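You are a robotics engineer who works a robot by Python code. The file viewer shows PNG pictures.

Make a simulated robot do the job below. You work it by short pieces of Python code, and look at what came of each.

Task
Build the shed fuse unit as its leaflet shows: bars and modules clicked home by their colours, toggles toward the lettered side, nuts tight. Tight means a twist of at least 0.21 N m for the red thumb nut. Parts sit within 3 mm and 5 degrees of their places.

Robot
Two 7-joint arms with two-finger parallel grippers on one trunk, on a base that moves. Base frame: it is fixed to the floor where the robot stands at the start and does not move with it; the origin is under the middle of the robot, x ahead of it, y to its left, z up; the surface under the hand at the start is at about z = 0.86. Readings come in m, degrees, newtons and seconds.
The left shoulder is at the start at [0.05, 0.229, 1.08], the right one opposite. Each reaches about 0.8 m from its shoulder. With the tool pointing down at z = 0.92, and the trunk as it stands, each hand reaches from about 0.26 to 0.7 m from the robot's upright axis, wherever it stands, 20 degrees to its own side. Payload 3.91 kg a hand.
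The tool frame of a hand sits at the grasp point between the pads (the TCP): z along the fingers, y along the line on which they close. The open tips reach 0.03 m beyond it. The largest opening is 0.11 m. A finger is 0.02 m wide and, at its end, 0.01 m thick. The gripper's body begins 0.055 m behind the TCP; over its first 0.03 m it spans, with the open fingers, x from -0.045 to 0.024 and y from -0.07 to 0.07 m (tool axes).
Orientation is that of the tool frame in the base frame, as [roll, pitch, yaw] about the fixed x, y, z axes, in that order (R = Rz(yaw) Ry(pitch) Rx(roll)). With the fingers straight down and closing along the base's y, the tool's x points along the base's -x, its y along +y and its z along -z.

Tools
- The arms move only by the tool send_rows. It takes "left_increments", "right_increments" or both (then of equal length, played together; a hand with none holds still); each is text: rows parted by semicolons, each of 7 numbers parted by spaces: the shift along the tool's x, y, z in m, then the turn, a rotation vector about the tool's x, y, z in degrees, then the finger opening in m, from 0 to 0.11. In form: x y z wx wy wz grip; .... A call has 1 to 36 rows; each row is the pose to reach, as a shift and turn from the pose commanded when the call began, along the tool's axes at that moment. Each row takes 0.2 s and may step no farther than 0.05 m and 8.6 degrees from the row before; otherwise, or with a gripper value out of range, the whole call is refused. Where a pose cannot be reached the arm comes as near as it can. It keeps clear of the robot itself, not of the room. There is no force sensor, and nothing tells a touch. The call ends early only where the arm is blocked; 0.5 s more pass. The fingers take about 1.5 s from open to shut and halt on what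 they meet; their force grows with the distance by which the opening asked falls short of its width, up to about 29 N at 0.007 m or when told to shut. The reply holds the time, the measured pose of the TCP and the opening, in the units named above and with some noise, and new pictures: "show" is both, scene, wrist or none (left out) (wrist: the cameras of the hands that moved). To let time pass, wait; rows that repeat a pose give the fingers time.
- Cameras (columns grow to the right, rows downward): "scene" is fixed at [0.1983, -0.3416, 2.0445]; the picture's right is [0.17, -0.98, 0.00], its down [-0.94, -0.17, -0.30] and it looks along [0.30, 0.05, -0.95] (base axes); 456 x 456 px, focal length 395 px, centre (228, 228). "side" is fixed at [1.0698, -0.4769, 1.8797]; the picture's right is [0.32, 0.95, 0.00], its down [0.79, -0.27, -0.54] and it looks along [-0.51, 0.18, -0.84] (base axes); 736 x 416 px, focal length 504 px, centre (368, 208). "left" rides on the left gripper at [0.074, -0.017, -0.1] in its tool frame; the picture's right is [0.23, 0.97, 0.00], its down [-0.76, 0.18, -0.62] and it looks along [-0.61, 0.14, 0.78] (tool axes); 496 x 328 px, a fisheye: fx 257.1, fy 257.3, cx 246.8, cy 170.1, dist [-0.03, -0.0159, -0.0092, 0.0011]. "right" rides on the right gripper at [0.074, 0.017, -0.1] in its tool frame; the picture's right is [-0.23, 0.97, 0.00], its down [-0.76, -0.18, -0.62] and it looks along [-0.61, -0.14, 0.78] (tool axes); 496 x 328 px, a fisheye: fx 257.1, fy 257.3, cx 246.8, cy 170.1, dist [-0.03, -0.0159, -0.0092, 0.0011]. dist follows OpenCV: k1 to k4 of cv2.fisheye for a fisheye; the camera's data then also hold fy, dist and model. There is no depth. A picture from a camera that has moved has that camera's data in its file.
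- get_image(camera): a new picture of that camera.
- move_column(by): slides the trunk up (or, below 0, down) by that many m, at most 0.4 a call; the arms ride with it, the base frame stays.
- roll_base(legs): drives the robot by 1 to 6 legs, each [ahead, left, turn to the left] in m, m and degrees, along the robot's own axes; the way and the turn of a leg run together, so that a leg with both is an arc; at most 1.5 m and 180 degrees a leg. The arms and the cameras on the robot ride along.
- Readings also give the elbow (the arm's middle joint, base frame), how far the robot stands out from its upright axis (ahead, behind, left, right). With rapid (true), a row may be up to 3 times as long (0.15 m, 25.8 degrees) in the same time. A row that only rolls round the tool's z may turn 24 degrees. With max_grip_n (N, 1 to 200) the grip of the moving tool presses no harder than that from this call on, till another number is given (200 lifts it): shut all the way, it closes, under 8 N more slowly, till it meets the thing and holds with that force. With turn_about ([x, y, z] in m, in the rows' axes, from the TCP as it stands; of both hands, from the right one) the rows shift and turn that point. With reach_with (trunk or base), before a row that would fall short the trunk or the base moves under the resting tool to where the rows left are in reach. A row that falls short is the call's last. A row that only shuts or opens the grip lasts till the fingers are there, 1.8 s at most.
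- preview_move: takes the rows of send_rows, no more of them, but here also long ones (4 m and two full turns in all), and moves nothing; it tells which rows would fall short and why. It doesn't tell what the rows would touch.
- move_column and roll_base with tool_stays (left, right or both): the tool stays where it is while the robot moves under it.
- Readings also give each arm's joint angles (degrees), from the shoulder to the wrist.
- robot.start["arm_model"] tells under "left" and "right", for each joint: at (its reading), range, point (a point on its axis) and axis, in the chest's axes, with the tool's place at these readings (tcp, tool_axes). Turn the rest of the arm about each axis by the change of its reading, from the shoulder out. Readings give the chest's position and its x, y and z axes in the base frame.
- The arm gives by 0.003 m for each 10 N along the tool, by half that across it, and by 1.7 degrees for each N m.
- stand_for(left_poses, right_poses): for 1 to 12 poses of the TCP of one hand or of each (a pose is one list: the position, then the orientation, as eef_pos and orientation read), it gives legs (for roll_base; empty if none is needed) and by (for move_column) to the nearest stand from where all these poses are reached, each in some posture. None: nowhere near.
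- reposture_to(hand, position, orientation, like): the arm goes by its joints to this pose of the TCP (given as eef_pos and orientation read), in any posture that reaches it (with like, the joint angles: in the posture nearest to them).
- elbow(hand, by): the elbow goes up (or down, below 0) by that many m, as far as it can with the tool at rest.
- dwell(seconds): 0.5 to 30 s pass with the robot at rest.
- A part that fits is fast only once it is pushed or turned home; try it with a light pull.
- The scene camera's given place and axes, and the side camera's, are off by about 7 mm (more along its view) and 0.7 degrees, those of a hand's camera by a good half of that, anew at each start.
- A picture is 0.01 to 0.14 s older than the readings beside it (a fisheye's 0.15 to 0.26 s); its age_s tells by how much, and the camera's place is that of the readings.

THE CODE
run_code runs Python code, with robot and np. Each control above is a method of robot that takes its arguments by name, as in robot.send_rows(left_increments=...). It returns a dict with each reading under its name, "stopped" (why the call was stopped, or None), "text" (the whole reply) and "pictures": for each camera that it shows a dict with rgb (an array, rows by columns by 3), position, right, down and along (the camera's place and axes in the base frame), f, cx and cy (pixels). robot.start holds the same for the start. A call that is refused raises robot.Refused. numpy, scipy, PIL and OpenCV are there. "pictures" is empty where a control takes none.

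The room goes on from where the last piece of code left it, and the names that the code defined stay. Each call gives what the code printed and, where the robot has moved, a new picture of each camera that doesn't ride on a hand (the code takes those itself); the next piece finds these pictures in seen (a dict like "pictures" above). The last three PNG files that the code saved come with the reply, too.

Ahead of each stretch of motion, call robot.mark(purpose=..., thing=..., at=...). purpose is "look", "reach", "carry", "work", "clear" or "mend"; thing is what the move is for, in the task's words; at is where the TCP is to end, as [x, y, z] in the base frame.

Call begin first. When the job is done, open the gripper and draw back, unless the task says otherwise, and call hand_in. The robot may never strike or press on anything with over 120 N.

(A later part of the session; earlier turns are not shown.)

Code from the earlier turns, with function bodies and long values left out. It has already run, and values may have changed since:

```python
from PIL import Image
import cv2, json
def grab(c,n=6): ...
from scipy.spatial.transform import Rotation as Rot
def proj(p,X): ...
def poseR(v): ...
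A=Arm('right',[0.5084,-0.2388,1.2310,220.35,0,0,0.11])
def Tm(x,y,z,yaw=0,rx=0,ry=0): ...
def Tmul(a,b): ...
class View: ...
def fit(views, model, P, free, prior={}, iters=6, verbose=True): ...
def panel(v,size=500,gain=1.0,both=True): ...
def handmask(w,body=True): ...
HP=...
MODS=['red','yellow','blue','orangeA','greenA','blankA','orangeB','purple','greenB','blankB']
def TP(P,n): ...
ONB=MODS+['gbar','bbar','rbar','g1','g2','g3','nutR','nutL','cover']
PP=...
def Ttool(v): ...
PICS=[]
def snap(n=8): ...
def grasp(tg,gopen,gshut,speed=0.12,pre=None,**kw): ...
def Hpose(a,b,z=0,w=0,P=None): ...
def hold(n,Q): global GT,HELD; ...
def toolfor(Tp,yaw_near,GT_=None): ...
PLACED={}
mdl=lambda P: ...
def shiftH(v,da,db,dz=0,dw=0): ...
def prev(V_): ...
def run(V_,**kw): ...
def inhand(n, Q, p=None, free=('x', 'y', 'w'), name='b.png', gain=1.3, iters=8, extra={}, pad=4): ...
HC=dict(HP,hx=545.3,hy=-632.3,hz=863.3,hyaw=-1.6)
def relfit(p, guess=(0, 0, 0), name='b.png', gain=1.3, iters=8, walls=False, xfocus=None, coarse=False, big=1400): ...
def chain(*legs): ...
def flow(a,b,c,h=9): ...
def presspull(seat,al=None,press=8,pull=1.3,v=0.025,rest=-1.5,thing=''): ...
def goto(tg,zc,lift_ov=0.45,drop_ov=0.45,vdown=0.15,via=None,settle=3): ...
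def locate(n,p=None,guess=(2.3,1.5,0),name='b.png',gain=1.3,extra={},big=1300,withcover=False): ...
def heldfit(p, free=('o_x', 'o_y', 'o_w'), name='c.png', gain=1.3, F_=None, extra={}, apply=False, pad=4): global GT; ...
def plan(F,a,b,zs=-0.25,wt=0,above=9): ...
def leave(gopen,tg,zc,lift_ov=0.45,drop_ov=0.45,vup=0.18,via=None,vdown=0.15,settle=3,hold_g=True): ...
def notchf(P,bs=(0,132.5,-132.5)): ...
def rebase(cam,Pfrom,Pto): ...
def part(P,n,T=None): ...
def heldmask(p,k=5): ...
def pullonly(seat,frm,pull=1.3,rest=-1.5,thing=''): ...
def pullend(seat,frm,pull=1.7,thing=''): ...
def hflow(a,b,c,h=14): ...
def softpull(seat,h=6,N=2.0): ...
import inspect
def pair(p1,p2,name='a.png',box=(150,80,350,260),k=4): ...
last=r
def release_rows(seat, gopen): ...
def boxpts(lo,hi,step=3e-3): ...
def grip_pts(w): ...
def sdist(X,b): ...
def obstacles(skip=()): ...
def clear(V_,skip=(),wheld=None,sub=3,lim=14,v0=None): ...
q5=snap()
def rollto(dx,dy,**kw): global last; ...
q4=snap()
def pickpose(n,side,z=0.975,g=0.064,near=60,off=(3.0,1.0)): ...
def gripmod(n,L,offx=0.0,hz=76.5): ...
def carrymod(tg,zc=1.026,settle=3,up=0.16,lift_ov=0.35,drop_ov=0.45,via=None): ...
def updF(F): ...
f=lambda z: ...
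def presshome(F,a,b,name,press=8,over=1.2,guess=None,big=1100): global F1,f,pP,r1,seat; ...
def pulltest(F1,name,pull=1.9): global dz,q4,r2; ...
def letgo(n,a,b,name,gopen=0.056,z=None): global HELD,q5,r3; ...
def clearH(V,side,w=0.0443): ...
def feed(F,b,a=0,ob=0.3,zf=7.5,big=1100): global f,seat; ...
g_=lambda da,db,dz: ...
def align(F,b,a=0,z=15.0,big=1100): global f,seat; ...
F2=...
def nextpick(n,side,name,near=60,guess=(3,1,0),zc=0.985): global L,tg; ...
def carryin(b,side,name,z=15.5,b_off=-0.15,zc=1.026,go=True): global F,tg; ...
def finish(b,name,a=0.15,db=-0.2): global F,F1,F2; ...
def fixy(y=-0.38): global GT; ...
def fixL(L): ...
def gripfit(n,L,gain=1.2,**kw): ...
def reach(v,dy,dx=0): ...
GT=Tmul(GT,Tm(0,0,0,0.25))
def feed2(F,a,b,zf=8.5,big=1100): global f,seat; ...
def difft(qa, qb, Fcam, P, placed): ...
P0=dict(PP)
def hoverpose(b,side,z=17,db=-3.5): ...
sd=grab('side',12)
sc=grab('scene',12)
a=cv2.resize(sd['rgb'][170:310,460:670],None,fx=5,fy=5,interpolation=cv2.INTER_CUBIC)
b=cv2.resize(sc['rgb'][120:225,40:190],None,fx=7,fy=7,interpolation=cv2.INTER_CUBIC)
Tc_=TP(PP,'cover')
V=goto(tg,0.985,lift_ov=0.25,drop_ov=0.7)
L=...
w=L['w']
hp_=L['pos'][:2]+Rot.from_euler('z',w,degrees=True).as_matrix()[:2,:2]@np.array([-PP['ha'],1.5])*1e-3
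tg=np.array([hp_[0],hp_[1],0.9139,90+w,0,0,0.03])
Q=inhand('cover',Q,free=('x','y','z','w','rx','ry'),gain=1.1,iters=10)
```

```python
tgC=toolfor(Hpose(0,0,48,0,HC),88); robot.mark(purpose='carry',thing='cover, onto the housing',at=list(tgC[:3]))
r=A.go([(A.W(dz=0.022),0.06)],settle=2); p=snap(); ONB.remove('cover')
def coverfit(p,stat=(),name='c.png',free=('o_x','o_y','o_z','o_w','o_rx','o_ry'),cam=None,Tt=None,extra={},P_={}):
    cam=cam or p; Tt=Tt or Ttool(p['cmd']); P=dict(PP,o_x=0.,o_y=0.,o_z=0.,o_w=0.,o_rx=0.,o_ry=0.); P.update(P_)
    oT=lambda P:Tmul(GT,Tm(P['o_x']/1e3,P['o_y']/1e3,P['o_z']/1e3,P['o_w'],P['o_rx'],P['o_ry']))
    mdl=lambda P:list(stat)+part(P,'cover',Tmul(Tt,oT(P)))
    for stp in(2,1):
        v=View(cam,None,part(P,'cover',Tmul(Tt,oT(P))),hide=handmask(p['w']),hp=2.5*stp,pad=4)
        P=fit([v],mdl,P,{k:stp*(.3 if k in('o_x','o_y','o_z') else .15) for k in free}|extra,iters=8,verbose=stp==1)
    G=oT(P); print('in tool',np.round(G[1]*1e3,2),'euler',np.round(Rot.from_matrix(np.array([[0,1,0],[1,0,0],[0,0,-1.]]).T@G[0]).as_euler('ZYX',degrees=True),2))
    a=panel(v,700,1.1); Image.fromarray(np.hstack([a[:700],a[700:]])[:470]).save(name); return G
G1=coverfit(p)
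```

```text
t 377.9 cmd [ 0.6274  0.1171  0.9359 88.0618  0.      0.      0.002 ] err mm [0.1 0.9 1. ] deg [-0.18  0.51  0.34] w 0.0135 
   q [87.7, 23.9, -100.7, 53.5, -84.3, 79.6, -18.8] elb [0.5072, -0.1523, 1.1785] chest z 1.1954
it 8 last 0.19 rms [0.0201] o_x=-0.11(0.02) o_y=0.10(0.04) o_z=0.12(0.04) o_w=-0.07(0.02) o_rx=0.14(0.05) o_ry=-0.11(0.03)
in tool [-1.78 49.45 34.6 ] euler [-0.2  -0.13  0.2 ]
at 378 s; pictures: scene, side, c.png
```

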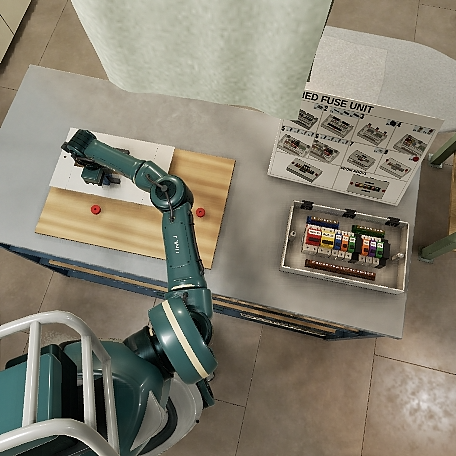

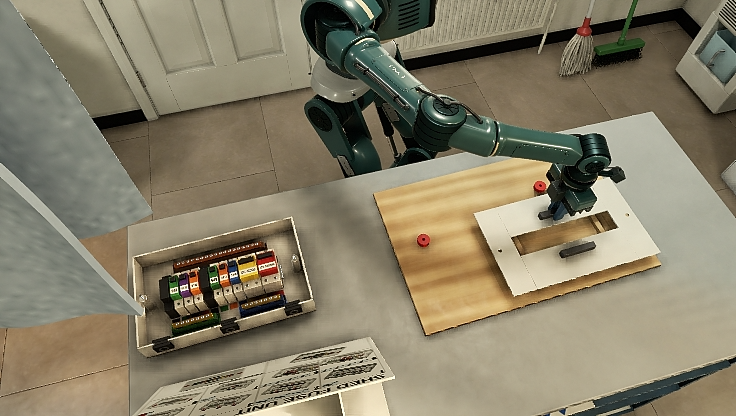

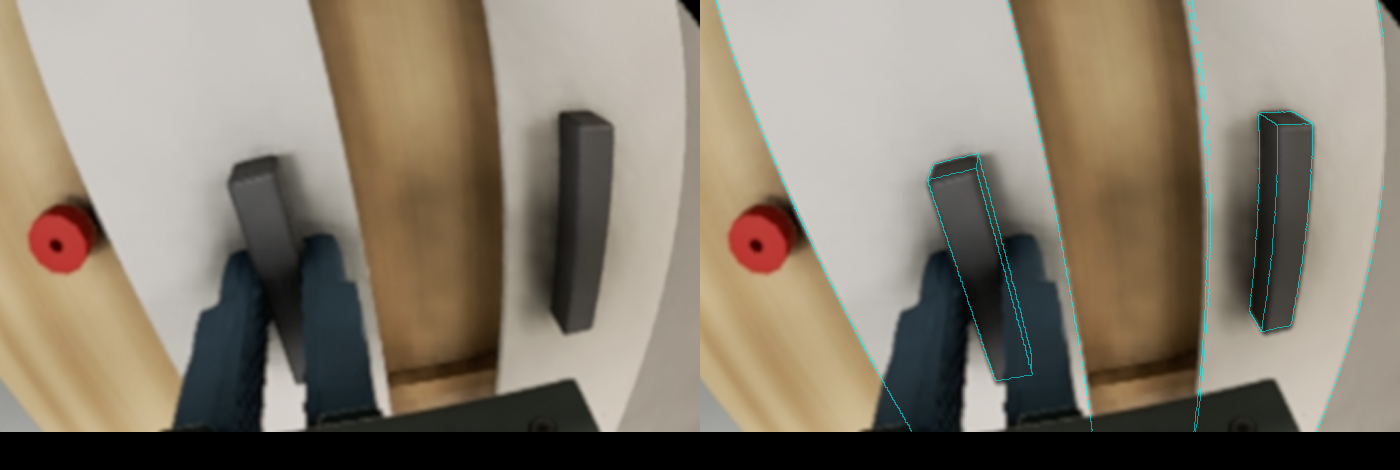

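```python
GT=G1; EC=np.array([1.8,-0.8,2.0])
tg=toolfor(Hpose(0,0,71,0,HC),88); tg[:3]-=EC*1e-3; tg[3]-=0.3; tg[4]=tg[5]=0; tg[6]=0.002; print(tg)
via=A.W(tg,x=0.525,y=-0.15,z=0.997)
sg=[(A.W(z=0.997),0.12),(via,0.2,0.45),(A.W(tg,z=0.997),0.2,0.4),(tg,0.06,0.15)]
V=A.traj(sg); V=np.vstack([V]+[V[-1]]*3); print(np.round(V[:,:4],3))
if prev(V): clear(V,wheld=0.0136,sub=1,lim=25)
```

```text
[ 0.4947 -0.6277  0.9677 88.2968  0.      0.      0.002 ]
[[ 0.627  0.117  0.942 88.062]
 [ 0.627  0.117  0.96  88.062]
 [ 0.626  0.112  0.983 88.066]
 [ 0.617  0.09   0.995 88.086]
 [ 0.603  0.053  0.997 88.118]
 [ 0.588  0.015  0.997 88.151]
 [ 0.574 -0.022  0.997 88.184]
 [ 0.56  -0.06   0.997 88.217]
 [ 0.545 -0.097  0.997 88.25 ]
 [ 0.532 -0.135  0.997 88.281]
 [ 0.524 -0.174  0.997 88.295]
 [ 0.521 -0.214  0.997 88.297]
 [ 0.518 -0.254  0.997 88.297]
 [ 0.516 -0.294  0.997 88.297]
 [ 0.513 -0.334  0.997 88.297]
 [ 0.511 -0.374  0.997 88.297]
 [ 0.508 -0.414  0.997 88.297]
 [ 0.506 -0.454  0.997 88.297]
 [ 0.503 -0.494  0.997 88.297]
 [ 0.501 -0.534  0.997 88.297]
 [ 0.498 -0.575  0.997 88.297]
 [ 0.496 -0.61   0.997 88.297]
 [ 0.495 -0.627  0.996 88.297]
 [ 0.495 -0.628  0.991 88.297]
 [ 0.495 -0.628  0.98  88.297]
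 [ 0.495 -0.628  0.971 88.297]
 [ 0.495 -0.628  0.968 88.297]
 [ 0.495 -0.628  0.968 88.297]
 [ 0.495 -0.628  0.968 88.297]
 [ 0.495 -0.628  0.968 88.297]]
30 rows: every row is in reach
P:blankA/held 2.4@27.0; P:greenB/held 2.5@27.0; P:purple/held 2.6@27.0; P:orangeB/held 2.7@27.0; P:blankB/held 2.8@27.0; P:greenA/held 2.9@27.0; P:orangeA/held 3.0@27.0; H:stud-1/held 3.0@27.0; P:blue/held 3.1@27.0; P:yellow/held 3.2@27.0; P:red/held 3.4@27.0; H:stud1/held 4.1@27.0; P:orangeA/finger 15.4@27.0; P:greenA/finger 15.4@27.0; P:blue/finger 18.0@27.0; H:wallN/held 21.0@27.0; H:wallR/held 21.0@27.0; P:blankB/finger 21.0@27.0; P:g3/held 21.5@27.0; H:wallF/held 21.6@27.0; P:g2/held 22.0@27.0; P:g1/held 22.1@27.0; H:wallL/held 22.2@27.0; H:post-1/held 22.8@27.0; H:post1/held 23.9@27.0
at 378 s; pictures: scene, side
```

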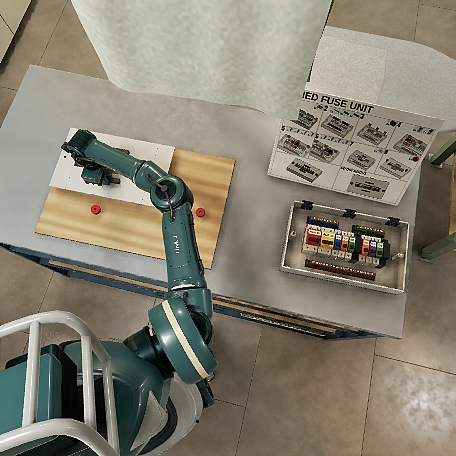

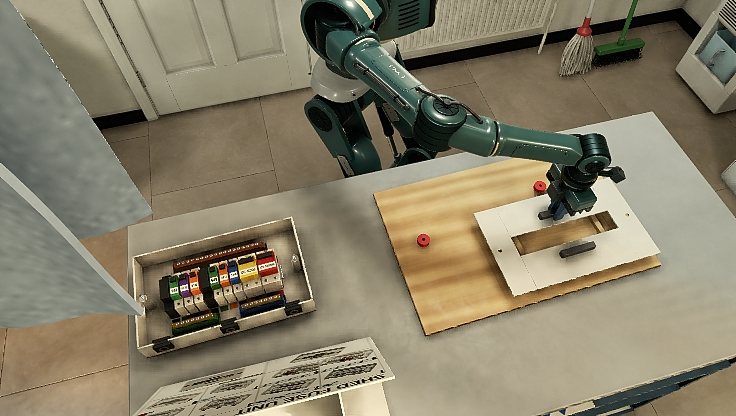

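```python
run(V); p=snap()
def coverrel(p,guess,big=1300):
    global GT
    mods=lambda P:[b for n,(a,b_,z,w) in PLACED.items() if n in MODS for b in part(P,n,Hpose(a,b_,z,w,P))]
    F=relfit(p,guess=guess,xfocus=mods,coarse=True,big=big); return F
F=coverrel(p,EC)
Image.fromarray(cv2.resize(p['rgb'],None,fx=2.5,fy=2.5,interpolation=cv2.INTER_CUBIC)).save('a.png')
```

```text
t 384.0 cmd [ 0.4947 -0.6277  0.9677 88.2968  0.      0.      0.002 ] err mm [ 2.5 -0.5  2.4] deg [-0.2   0.11  0.  ] w 0.0135 
   q [100.9, 137.1, -96.0, 88.4, -98.2, 91.3, -96.4] elb [0.2014, -0.5638, 1.1591] chest z 1.1998
it 8 last 0.37 rms [0.0441] v_h_0=-0.13(0.08) v_h_1=1.89(0.12) v_h_2=-0.73(0.10) v_h_3=0.30(0.04) v_h_4=-0.14(0.03) v_h_5=-0.48(0.03)
tool - cmd mm [ 1.26 -1.18  3.35] deg [0.4  0.32 0.29]
cover in housing frame: a,b,z [-0.65 -0.05 72.16] yaw,ry,rx [-0.01  0.2   0.59]
at 384 s; pictures: scene, side, b.png, a.png
```

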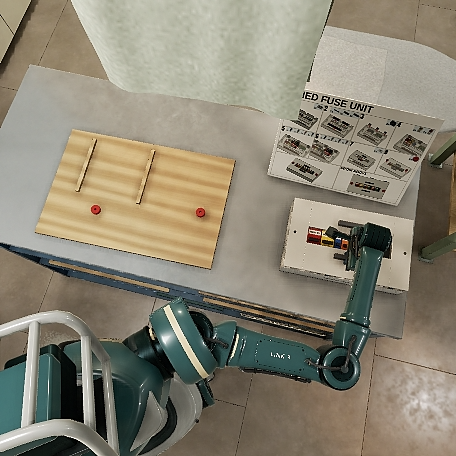

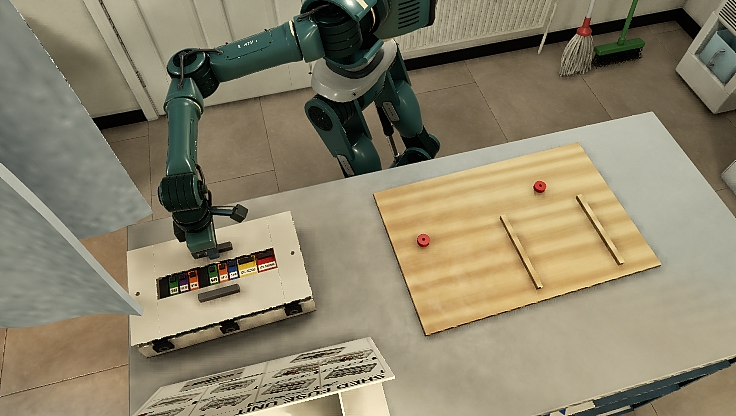

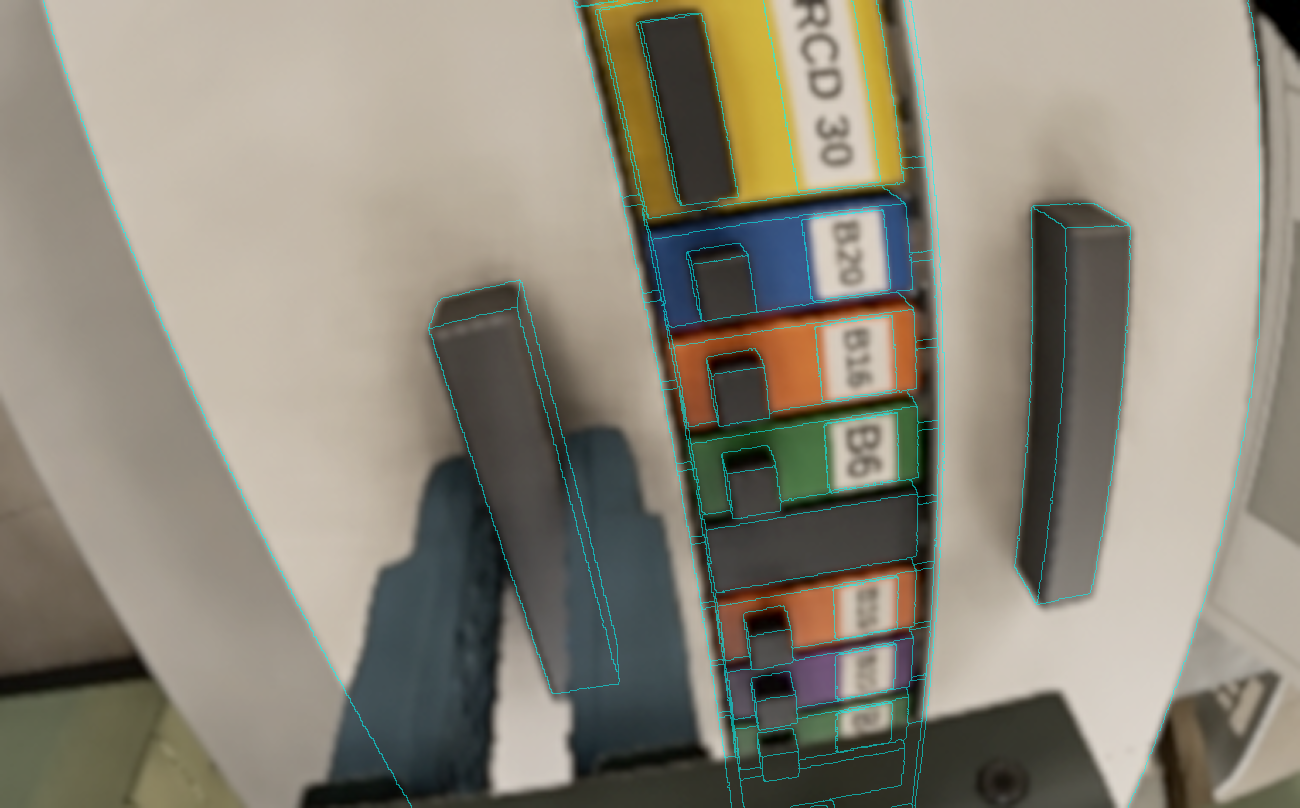

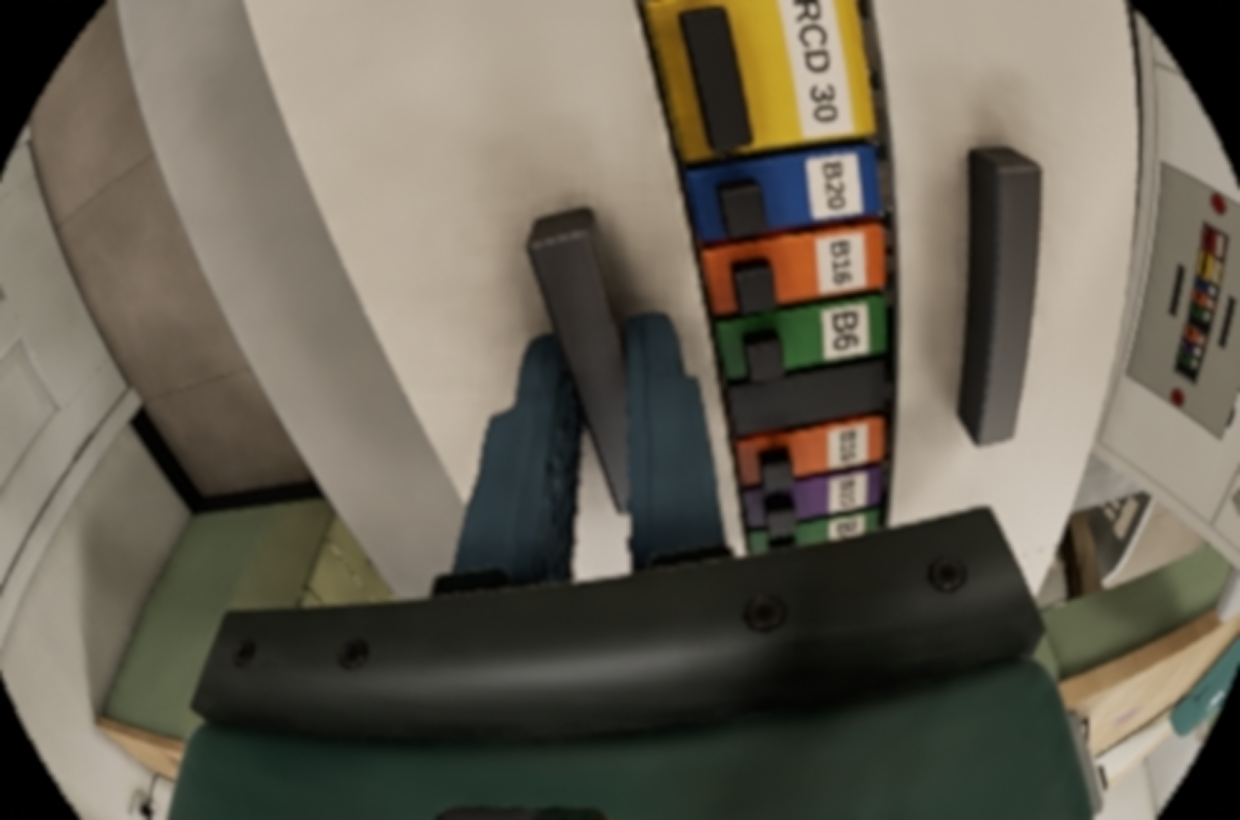

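```python
seat,al=plan(F,0,0,zs=47.3,above=22); seat[3]=A.v[3]; f=lambda z:shiftH(seat,0,0,z-47.3)
sd0=grab('side',12); sc0=grab('scene',12)
V=np.vstack([f(71.2),f(69.5),f(67.5),f(65.5),f(63.5),f(61.5),f(60.5),f(60.5),f(60.5),f(60.5)]); r=A.send(V); p=snap()
G2=coverfit(p); F=coverrel(p,(F['Tt'][1]-PICS[-2]['cmd'][:3])*1e3,big=900)
sd=grab('side',12); sc=grab('scene',12)
def studs(sd,sc,name='a.png'):
    out=[]
    for c in(sd,sc):
        for sg in(1,-1):
            u=proj(c,Hpose(0,157.5*sg,58)[1][None])[0]; x,y=int(round(u[0])),int(round(u[1])); out.append(cv2.resize(c['rgb'][y-16:y+16,x-16:x+16],None,fx=10,fy=10,interpolation=cv2.INTER_CUBIC))
    return np.hstack(out)
Image.fromarray(np.vstack([studs(sd0,sc0),studs(sd,sc)])).save('a.png')
```

```text
t 386.1 cmd [ 0.4953 -0.6277  0.956  88.2968  0.      0.      0.002 ] err mm [ 2.  -0.2  2.6] deg [-0.3   0.01  0.2 ] w 0.0135 
   q [101.5, 137.0, -97.1, 88.0, -98.6, 90.5, -96.6] elb [0.2052, -0.5641, 1.1511] chest z 1.1949
it 4 last 0.08 rms [0.0236] o_x=0.22(0.02) o_y=0.05(0.05) o_z=0.18(0.04) o_w=0.11(0.02) o_rx=-0.01(0.04) o_ry=0.06(0.03)
in tool [-1.73 49.67 34.42] euler [-0.09 -0.07  0.19]
it 3 last 0.06 rms [0.0473] v_h_0=0.30(0.08) v_h_1=0.39(0.09) v_h_2=-0.55(0.10) v_h_3=0.08(0.03) v_h_4=-0.03(0.03) v_h_5=-0.41(0.03)
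tool - cmd mm [ 1.54 -1.09  3.92] deg [0.15 0.25 0.3 ]
cover in housing frame: a,b,z [ 0.32 -0.06 61.15] yaw,ry,rx [0.   0.13 0.34]
at 386 s; pictures: scene, side, c.png, b.png, a.png
```

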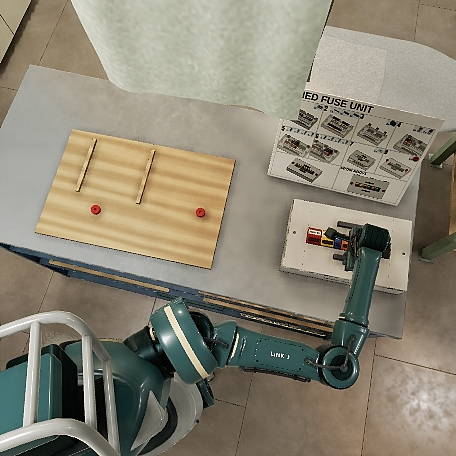

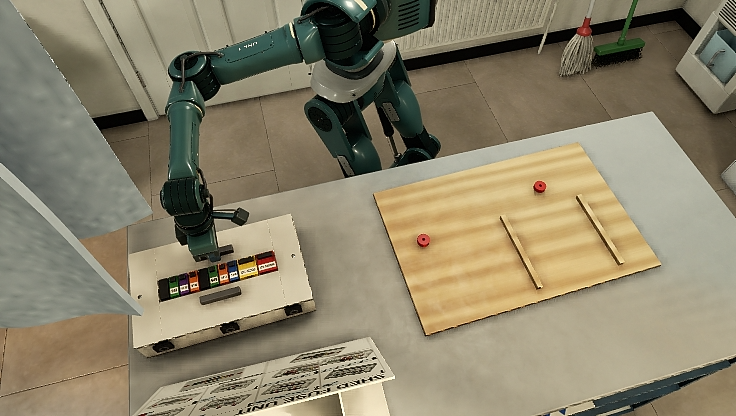

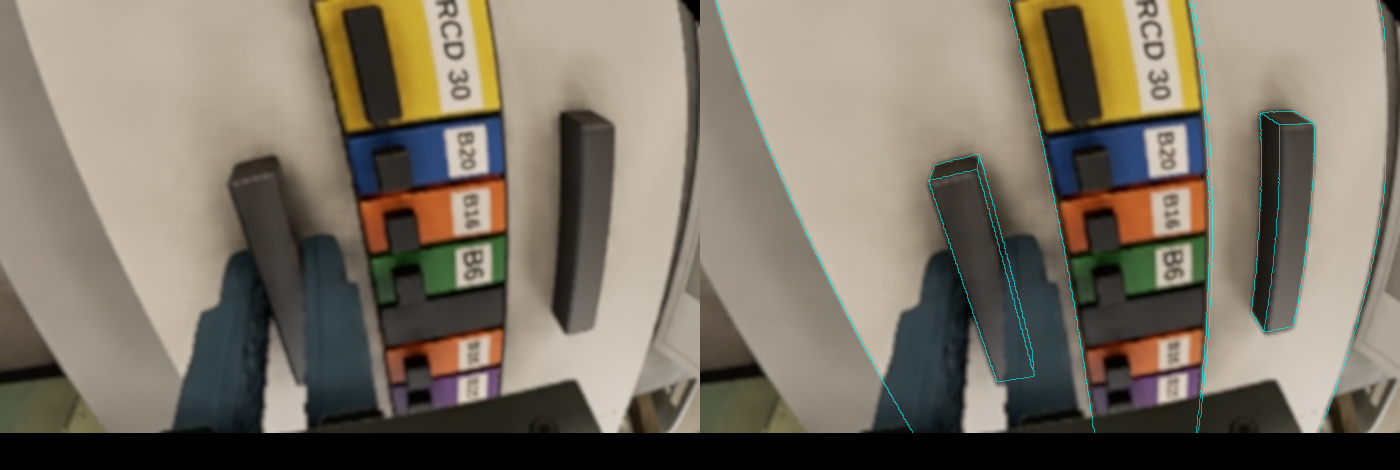

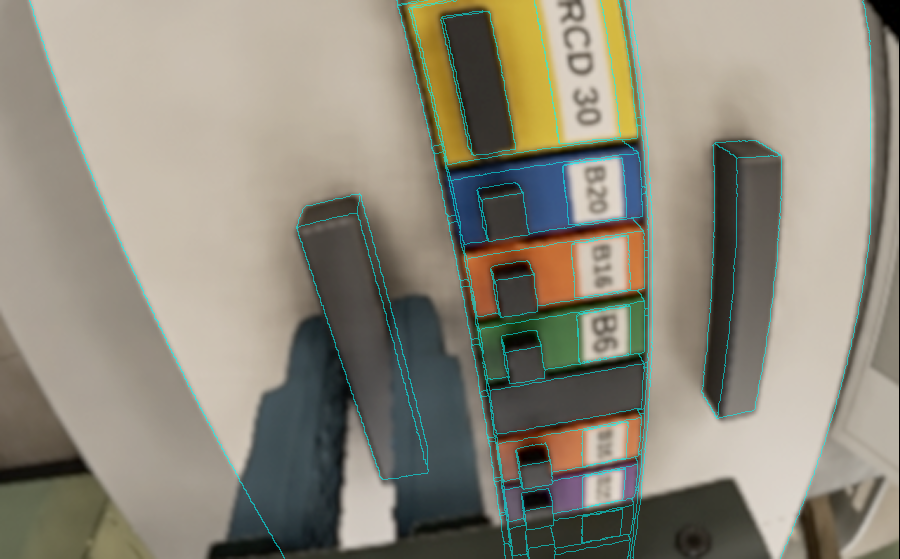

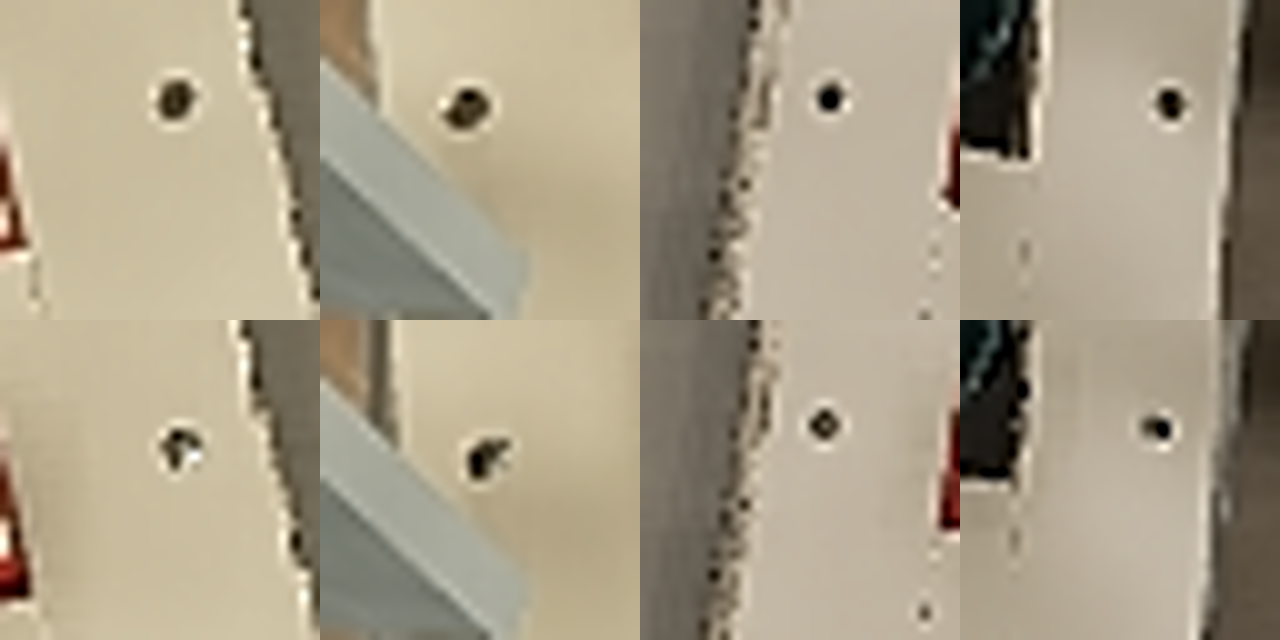

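```python
seat,al=plan(F,0.15,0,zs=47.3,above=22); seat[3]=A.v[3]; f=lambda z:shiftH(seat,0,0,z-47.3)
V=chain(([(f(44.3),0.025)],2)); r=A.send(V); p=snap(); e=(F['Tt'][1]-PICS[-2]['cmd'][:3])*1e3
G2=coverfit(p); F=coverrel(p,e+np.array([0,0,2.5]),big=900)
sd=grab('side',12); sc=grab('scene',12)
Image.fromarray(np.vstack([studs(sd0,sc0),studs(sd,sc)])).save('a.png')
```

```text
t 387.8 cmd [ 0.4952 -0.6276  0.9392 88.2968  0.      0.      0.002 ] err mm [ 1.9  0.6 11.9] deg [-0.01 -0.2   0.  ] w 0.0135 
   q [102.0, 136.9, -99.0, 87.5, -98.8, 88.8, -96.7] elb [0.2049, -0.5674, 1.1465] chest z 1.1946
it 4 last 0.06 rms [0.021] o_x=0.20(0.03) o_y=0.08(0.05) o_z=0.22(0.04) o_w=0.11(0.03) o_rx=0.01(0.05) o_ry=0.15(0.04)
in tool [-1.71 49.65 34.38] euler [-0.09  0.02  0.21]
it 8 last 0.32 rms [0.0464] v_h_0=0.59(0.06) v_h_1=1.15(0.09) v_h_2=-3.25(0.09) v_h_3=-0.56(0.03) v_h_4=-0.28(0.02) v_h_5=-0.32(0.02)
tool - cmd mm [ 1.58 -0.95 10.52] deg [-0.43  0.56  0.08]
cover in housing frame: a,b,z [ 0.   -0.4  50.67] yaw,ry,rx [-0.22  0.41 -0.25]
at 388 s; pictures: scene, side, c.png, b.png, a.png
```

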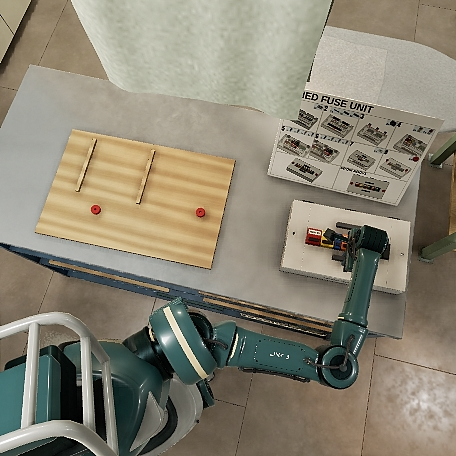

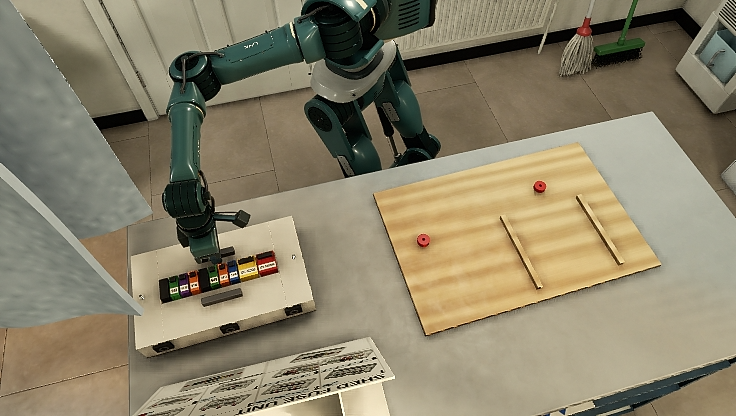

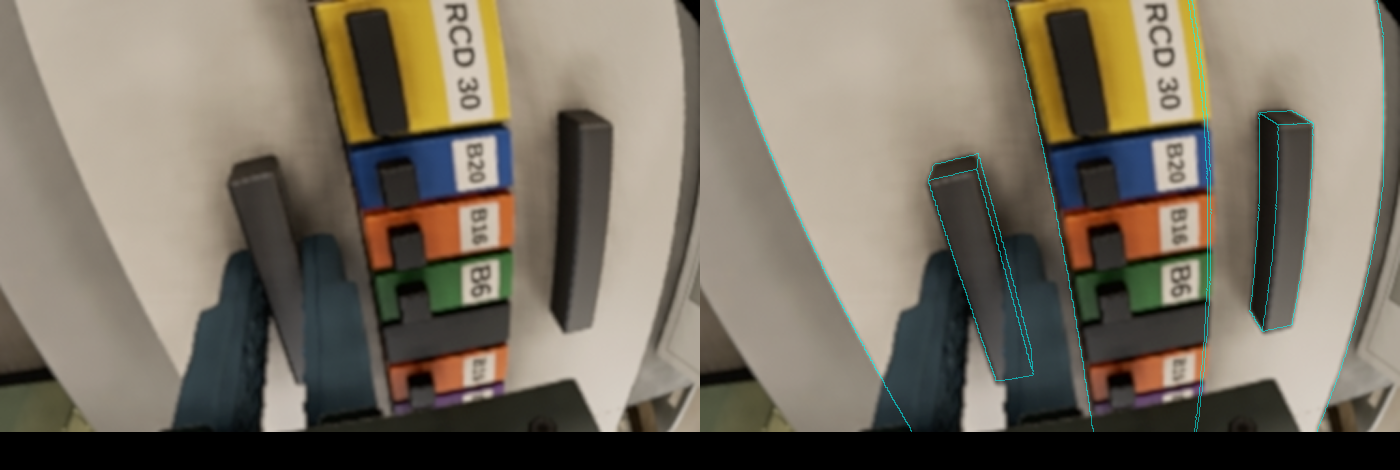

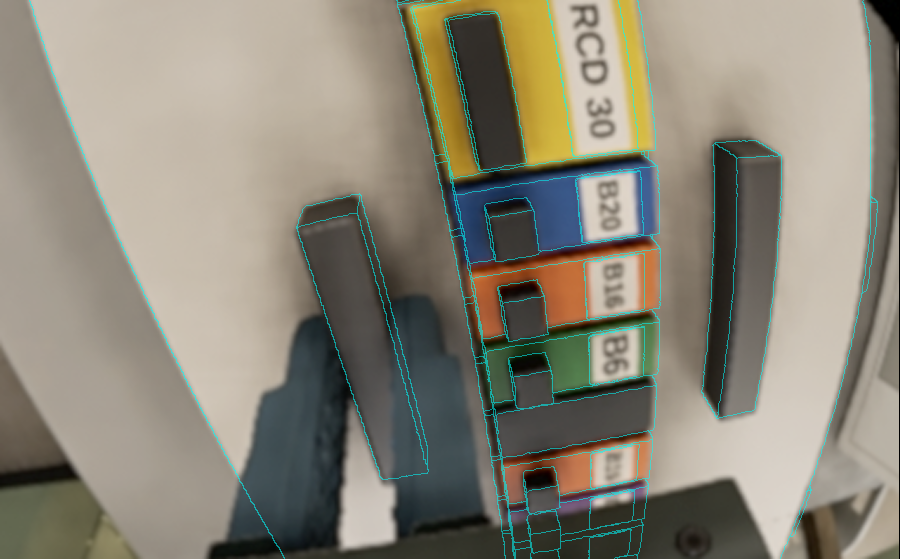

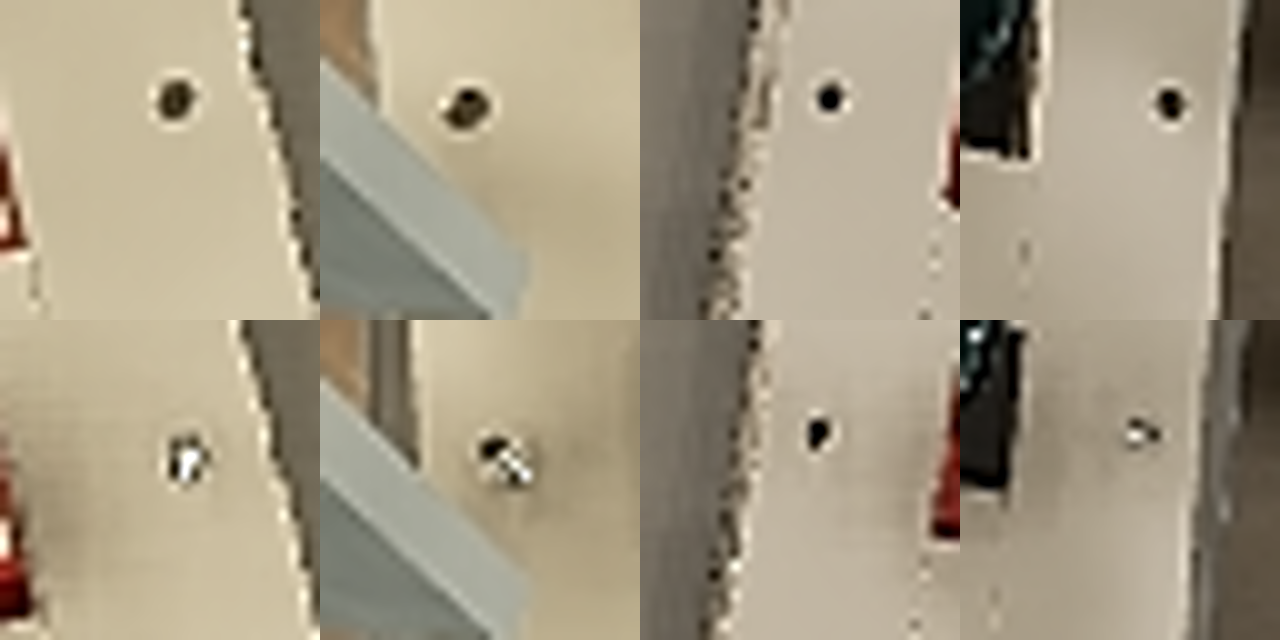

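```python
import inspect
from PIL import Image
sd=grab('side',10); sc=grab('scene',10); pr=grab('right',6)
Image.fromarray(cv2.resize(sd['rgb'],None,fx=2,fy=2,interpolation=cv2.INTER_CUBIC)).save('a.png')
Image.fromarray(cv2.resize(sc['rgb'],None,fx=2.5,fy=2.5,interpolation=cv2.INTER_CUBIC)).save('b.png')
Image.fromarray(cv2.resize(pr['rgb'],None,fx=2.8,fy=2.8,interpolation=cv2.INTER_CUBIC)).save('c.png')
print(last['text'])
```

```text
time: 387.8
left_eef_pos: [0.1476, 0.4356, 1.269]
left_orientation: [-179.8, -0.1, -104.7]
left_width: 0.1101
left_joint angles: [139.2, 51.2, -114.0, 80.9, -62.8, 110.1, -116.8]
left_elbow: [-0.1162, 0.3582, 1.3473]
right_eef_pos: [0.4971, -0.627, 0.9511]
right_orientation: [179.8, 0.0, 88.3]
right_width: 0.0135
right_joint angles: [102.0, 136.9, -99.0, 87.5, -98.8, 88.8, -96.7]
right_elbow: [0.2049, -0.5674, 1.1465]
right joints allow a turn about the tool's z of: [280.0, -70.0]
trunk travel left (down, up): [-0.417, 0.086]
robot x, y, heading: [0.0286, -0.1153, 40.4]
stands out: [0.498, 0.295, 0.529, 0.748]
chest position: [0.0287, -0.1147, 1.1946]
chest axes: [[0.7624, 0.6471, 0.0003], [-0.6471, 0.7624, -0.0016], [-0.0013, 0.001, 1.0]]
at 388 s; pictures: a.png, b.png, c.png
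```

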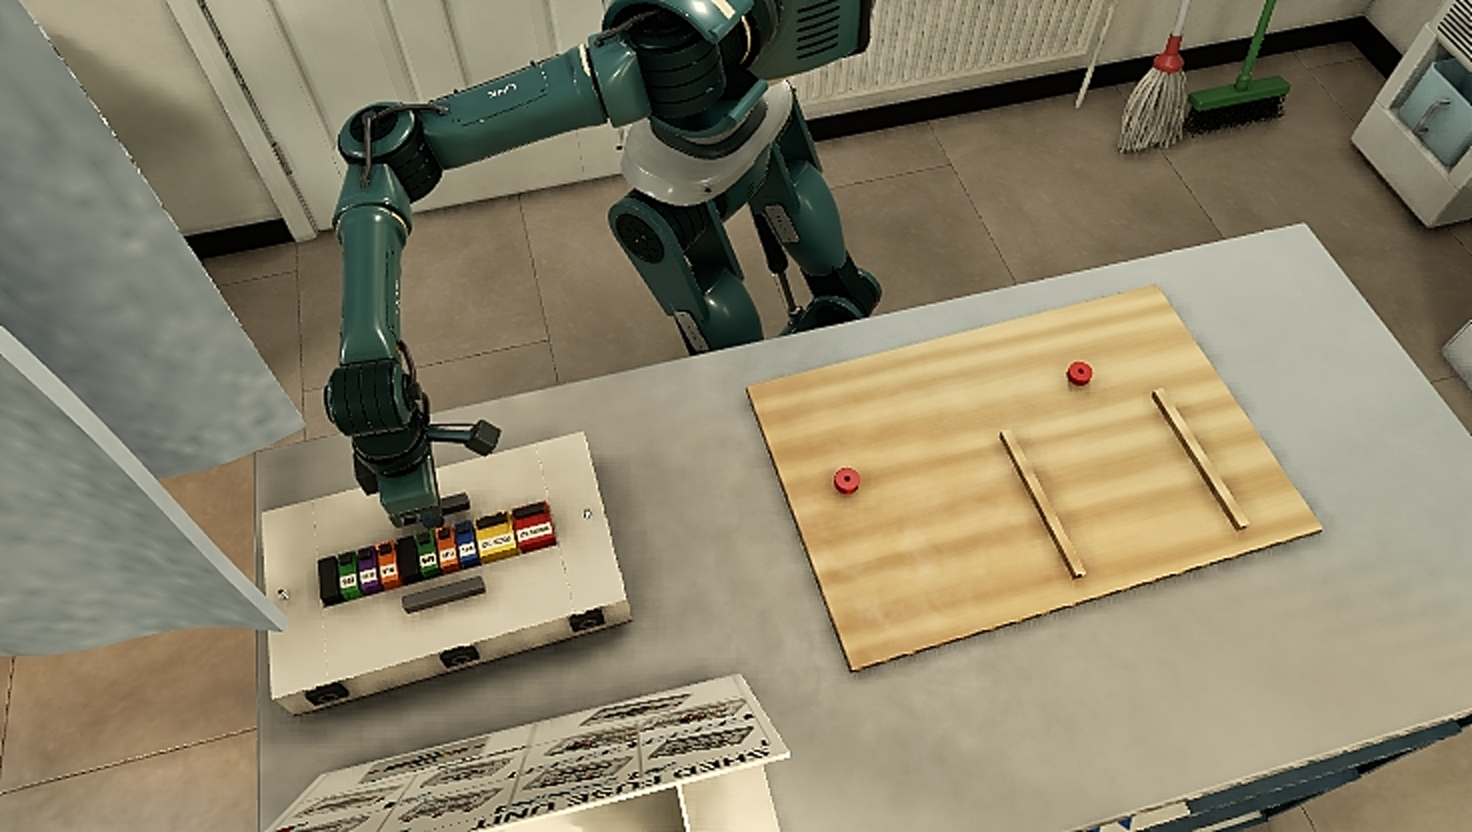

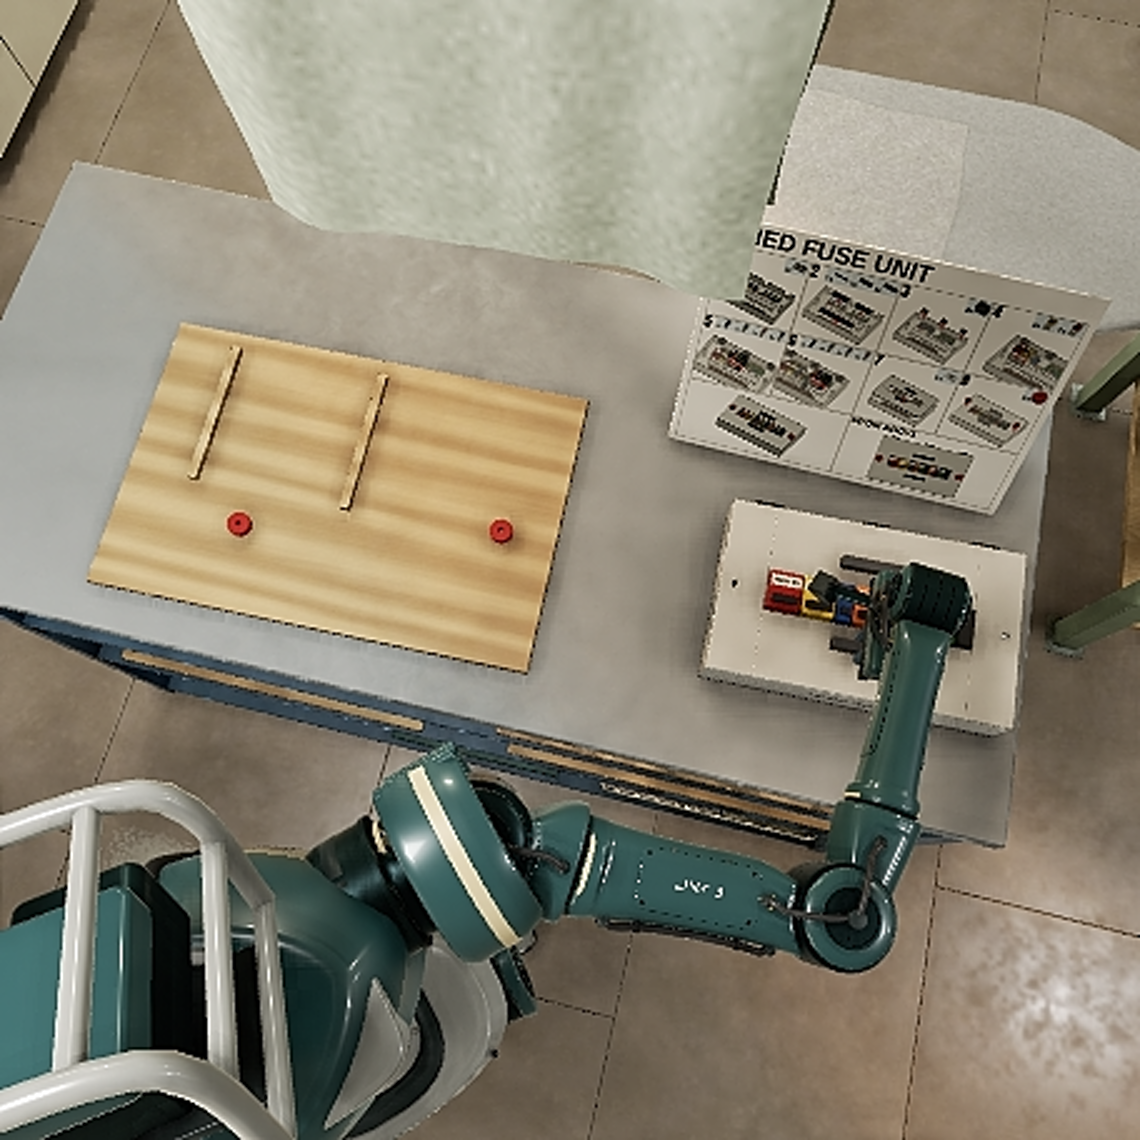

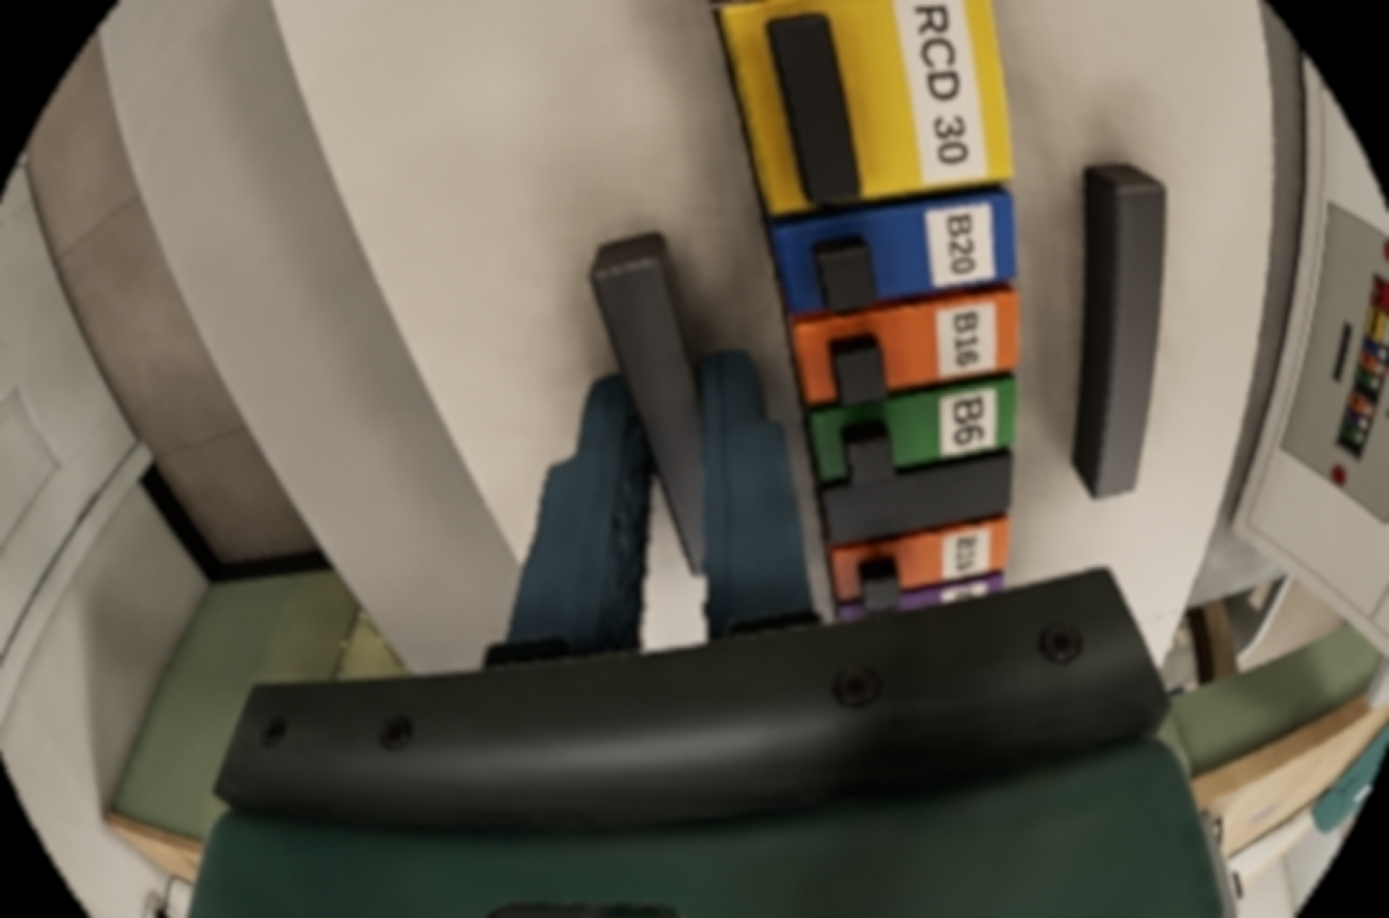

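```python
def crop(c,box,k,g=1.0):
    x0,y0,x1,y1=box
    return cv2.resize(np.clip(c['rgb'][y0:y1,x0:x1].astype(np.float32)*g,0,255).astype(np.uint8),None,fx=k,fy=k,interpolation=cv2.INTER_CUBIC)
Image.fromarray(crop(sd,(120,205,330,370),7)).save('a.png')
Image.fromarray(crop(sc,(270,190,420,300),9)).save('b.png')
print({k:round(v,2) for k,v in HP.items()})
print({k:round(v,2) for k,v in PP.items() if k[0] in 'nc'})
```

```text
{'hx': np.float64(546.52), 'hy': np.float64(-629.68), 'hz': np.float64(864.66), 'hyaw': np.float64(-2.02), 'ribh': np.float64(10.63), 'ribt': 1.0, 'rib0': np.float64(24.4), 'rib1': np.float64(38.07), 'railw': 17.5, 'raill': np.float64(124.39), 'railh': np.float64(3.82), 'pa': np.float64(48.23), 'pw': np.float64(5.86), 'pg': np.float64(2.14), 'fa': 68.6, 'fb': 70, 'fl': 46, 'fw': 8, 'ft': 3, 'fh': np.float64(5.7), 'bl': 101, 'ba': 68.5, 'wa': 105.55, 'wb': np.float64(174.19), 'wt': 3.7, 'wh': 47.3, 'nb': 130.0, 'nw': 13.05, 'nd': 26.5, 'pb': 157.5, 'pr': np.float64(8.13), 'ph': np.float64(45.71), 'sr': 2.5, 'sh': np.float64(65.54)}
{'nL': np.float64(22.15), 'nH': 65.7, 'cH': 21.5, 'cL': 94.5, 'cW': np.float64(3.71), 'cT': 29.7, 'nR': np.float64(14.15), 'nT': 15.6, 'nB': 4, 'nutR_x': np.float64(583.04), 'nutR_y': np.float64(-183.99), 'nutR_w': 0, 'nutL_x': np.float64(536.99), 'nutL_y': np.float64(139.1), 'nutL_w': 0, 'cover_x': np.float64(678.93), 'cover_y': np.float64(112.64), 'cover_w': np.float64(-2.19), 'cover_z': np.float64(14.79), 'cA': np.float64(104.12), 'cB': np.float64(174.59), 'ct': 3, 'cwa': np.float64(25.03), 'cwb': np.float64(121.34), 'nI': np.float64(0.88)}
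at 388 s; pictures: a.png, b.png
```

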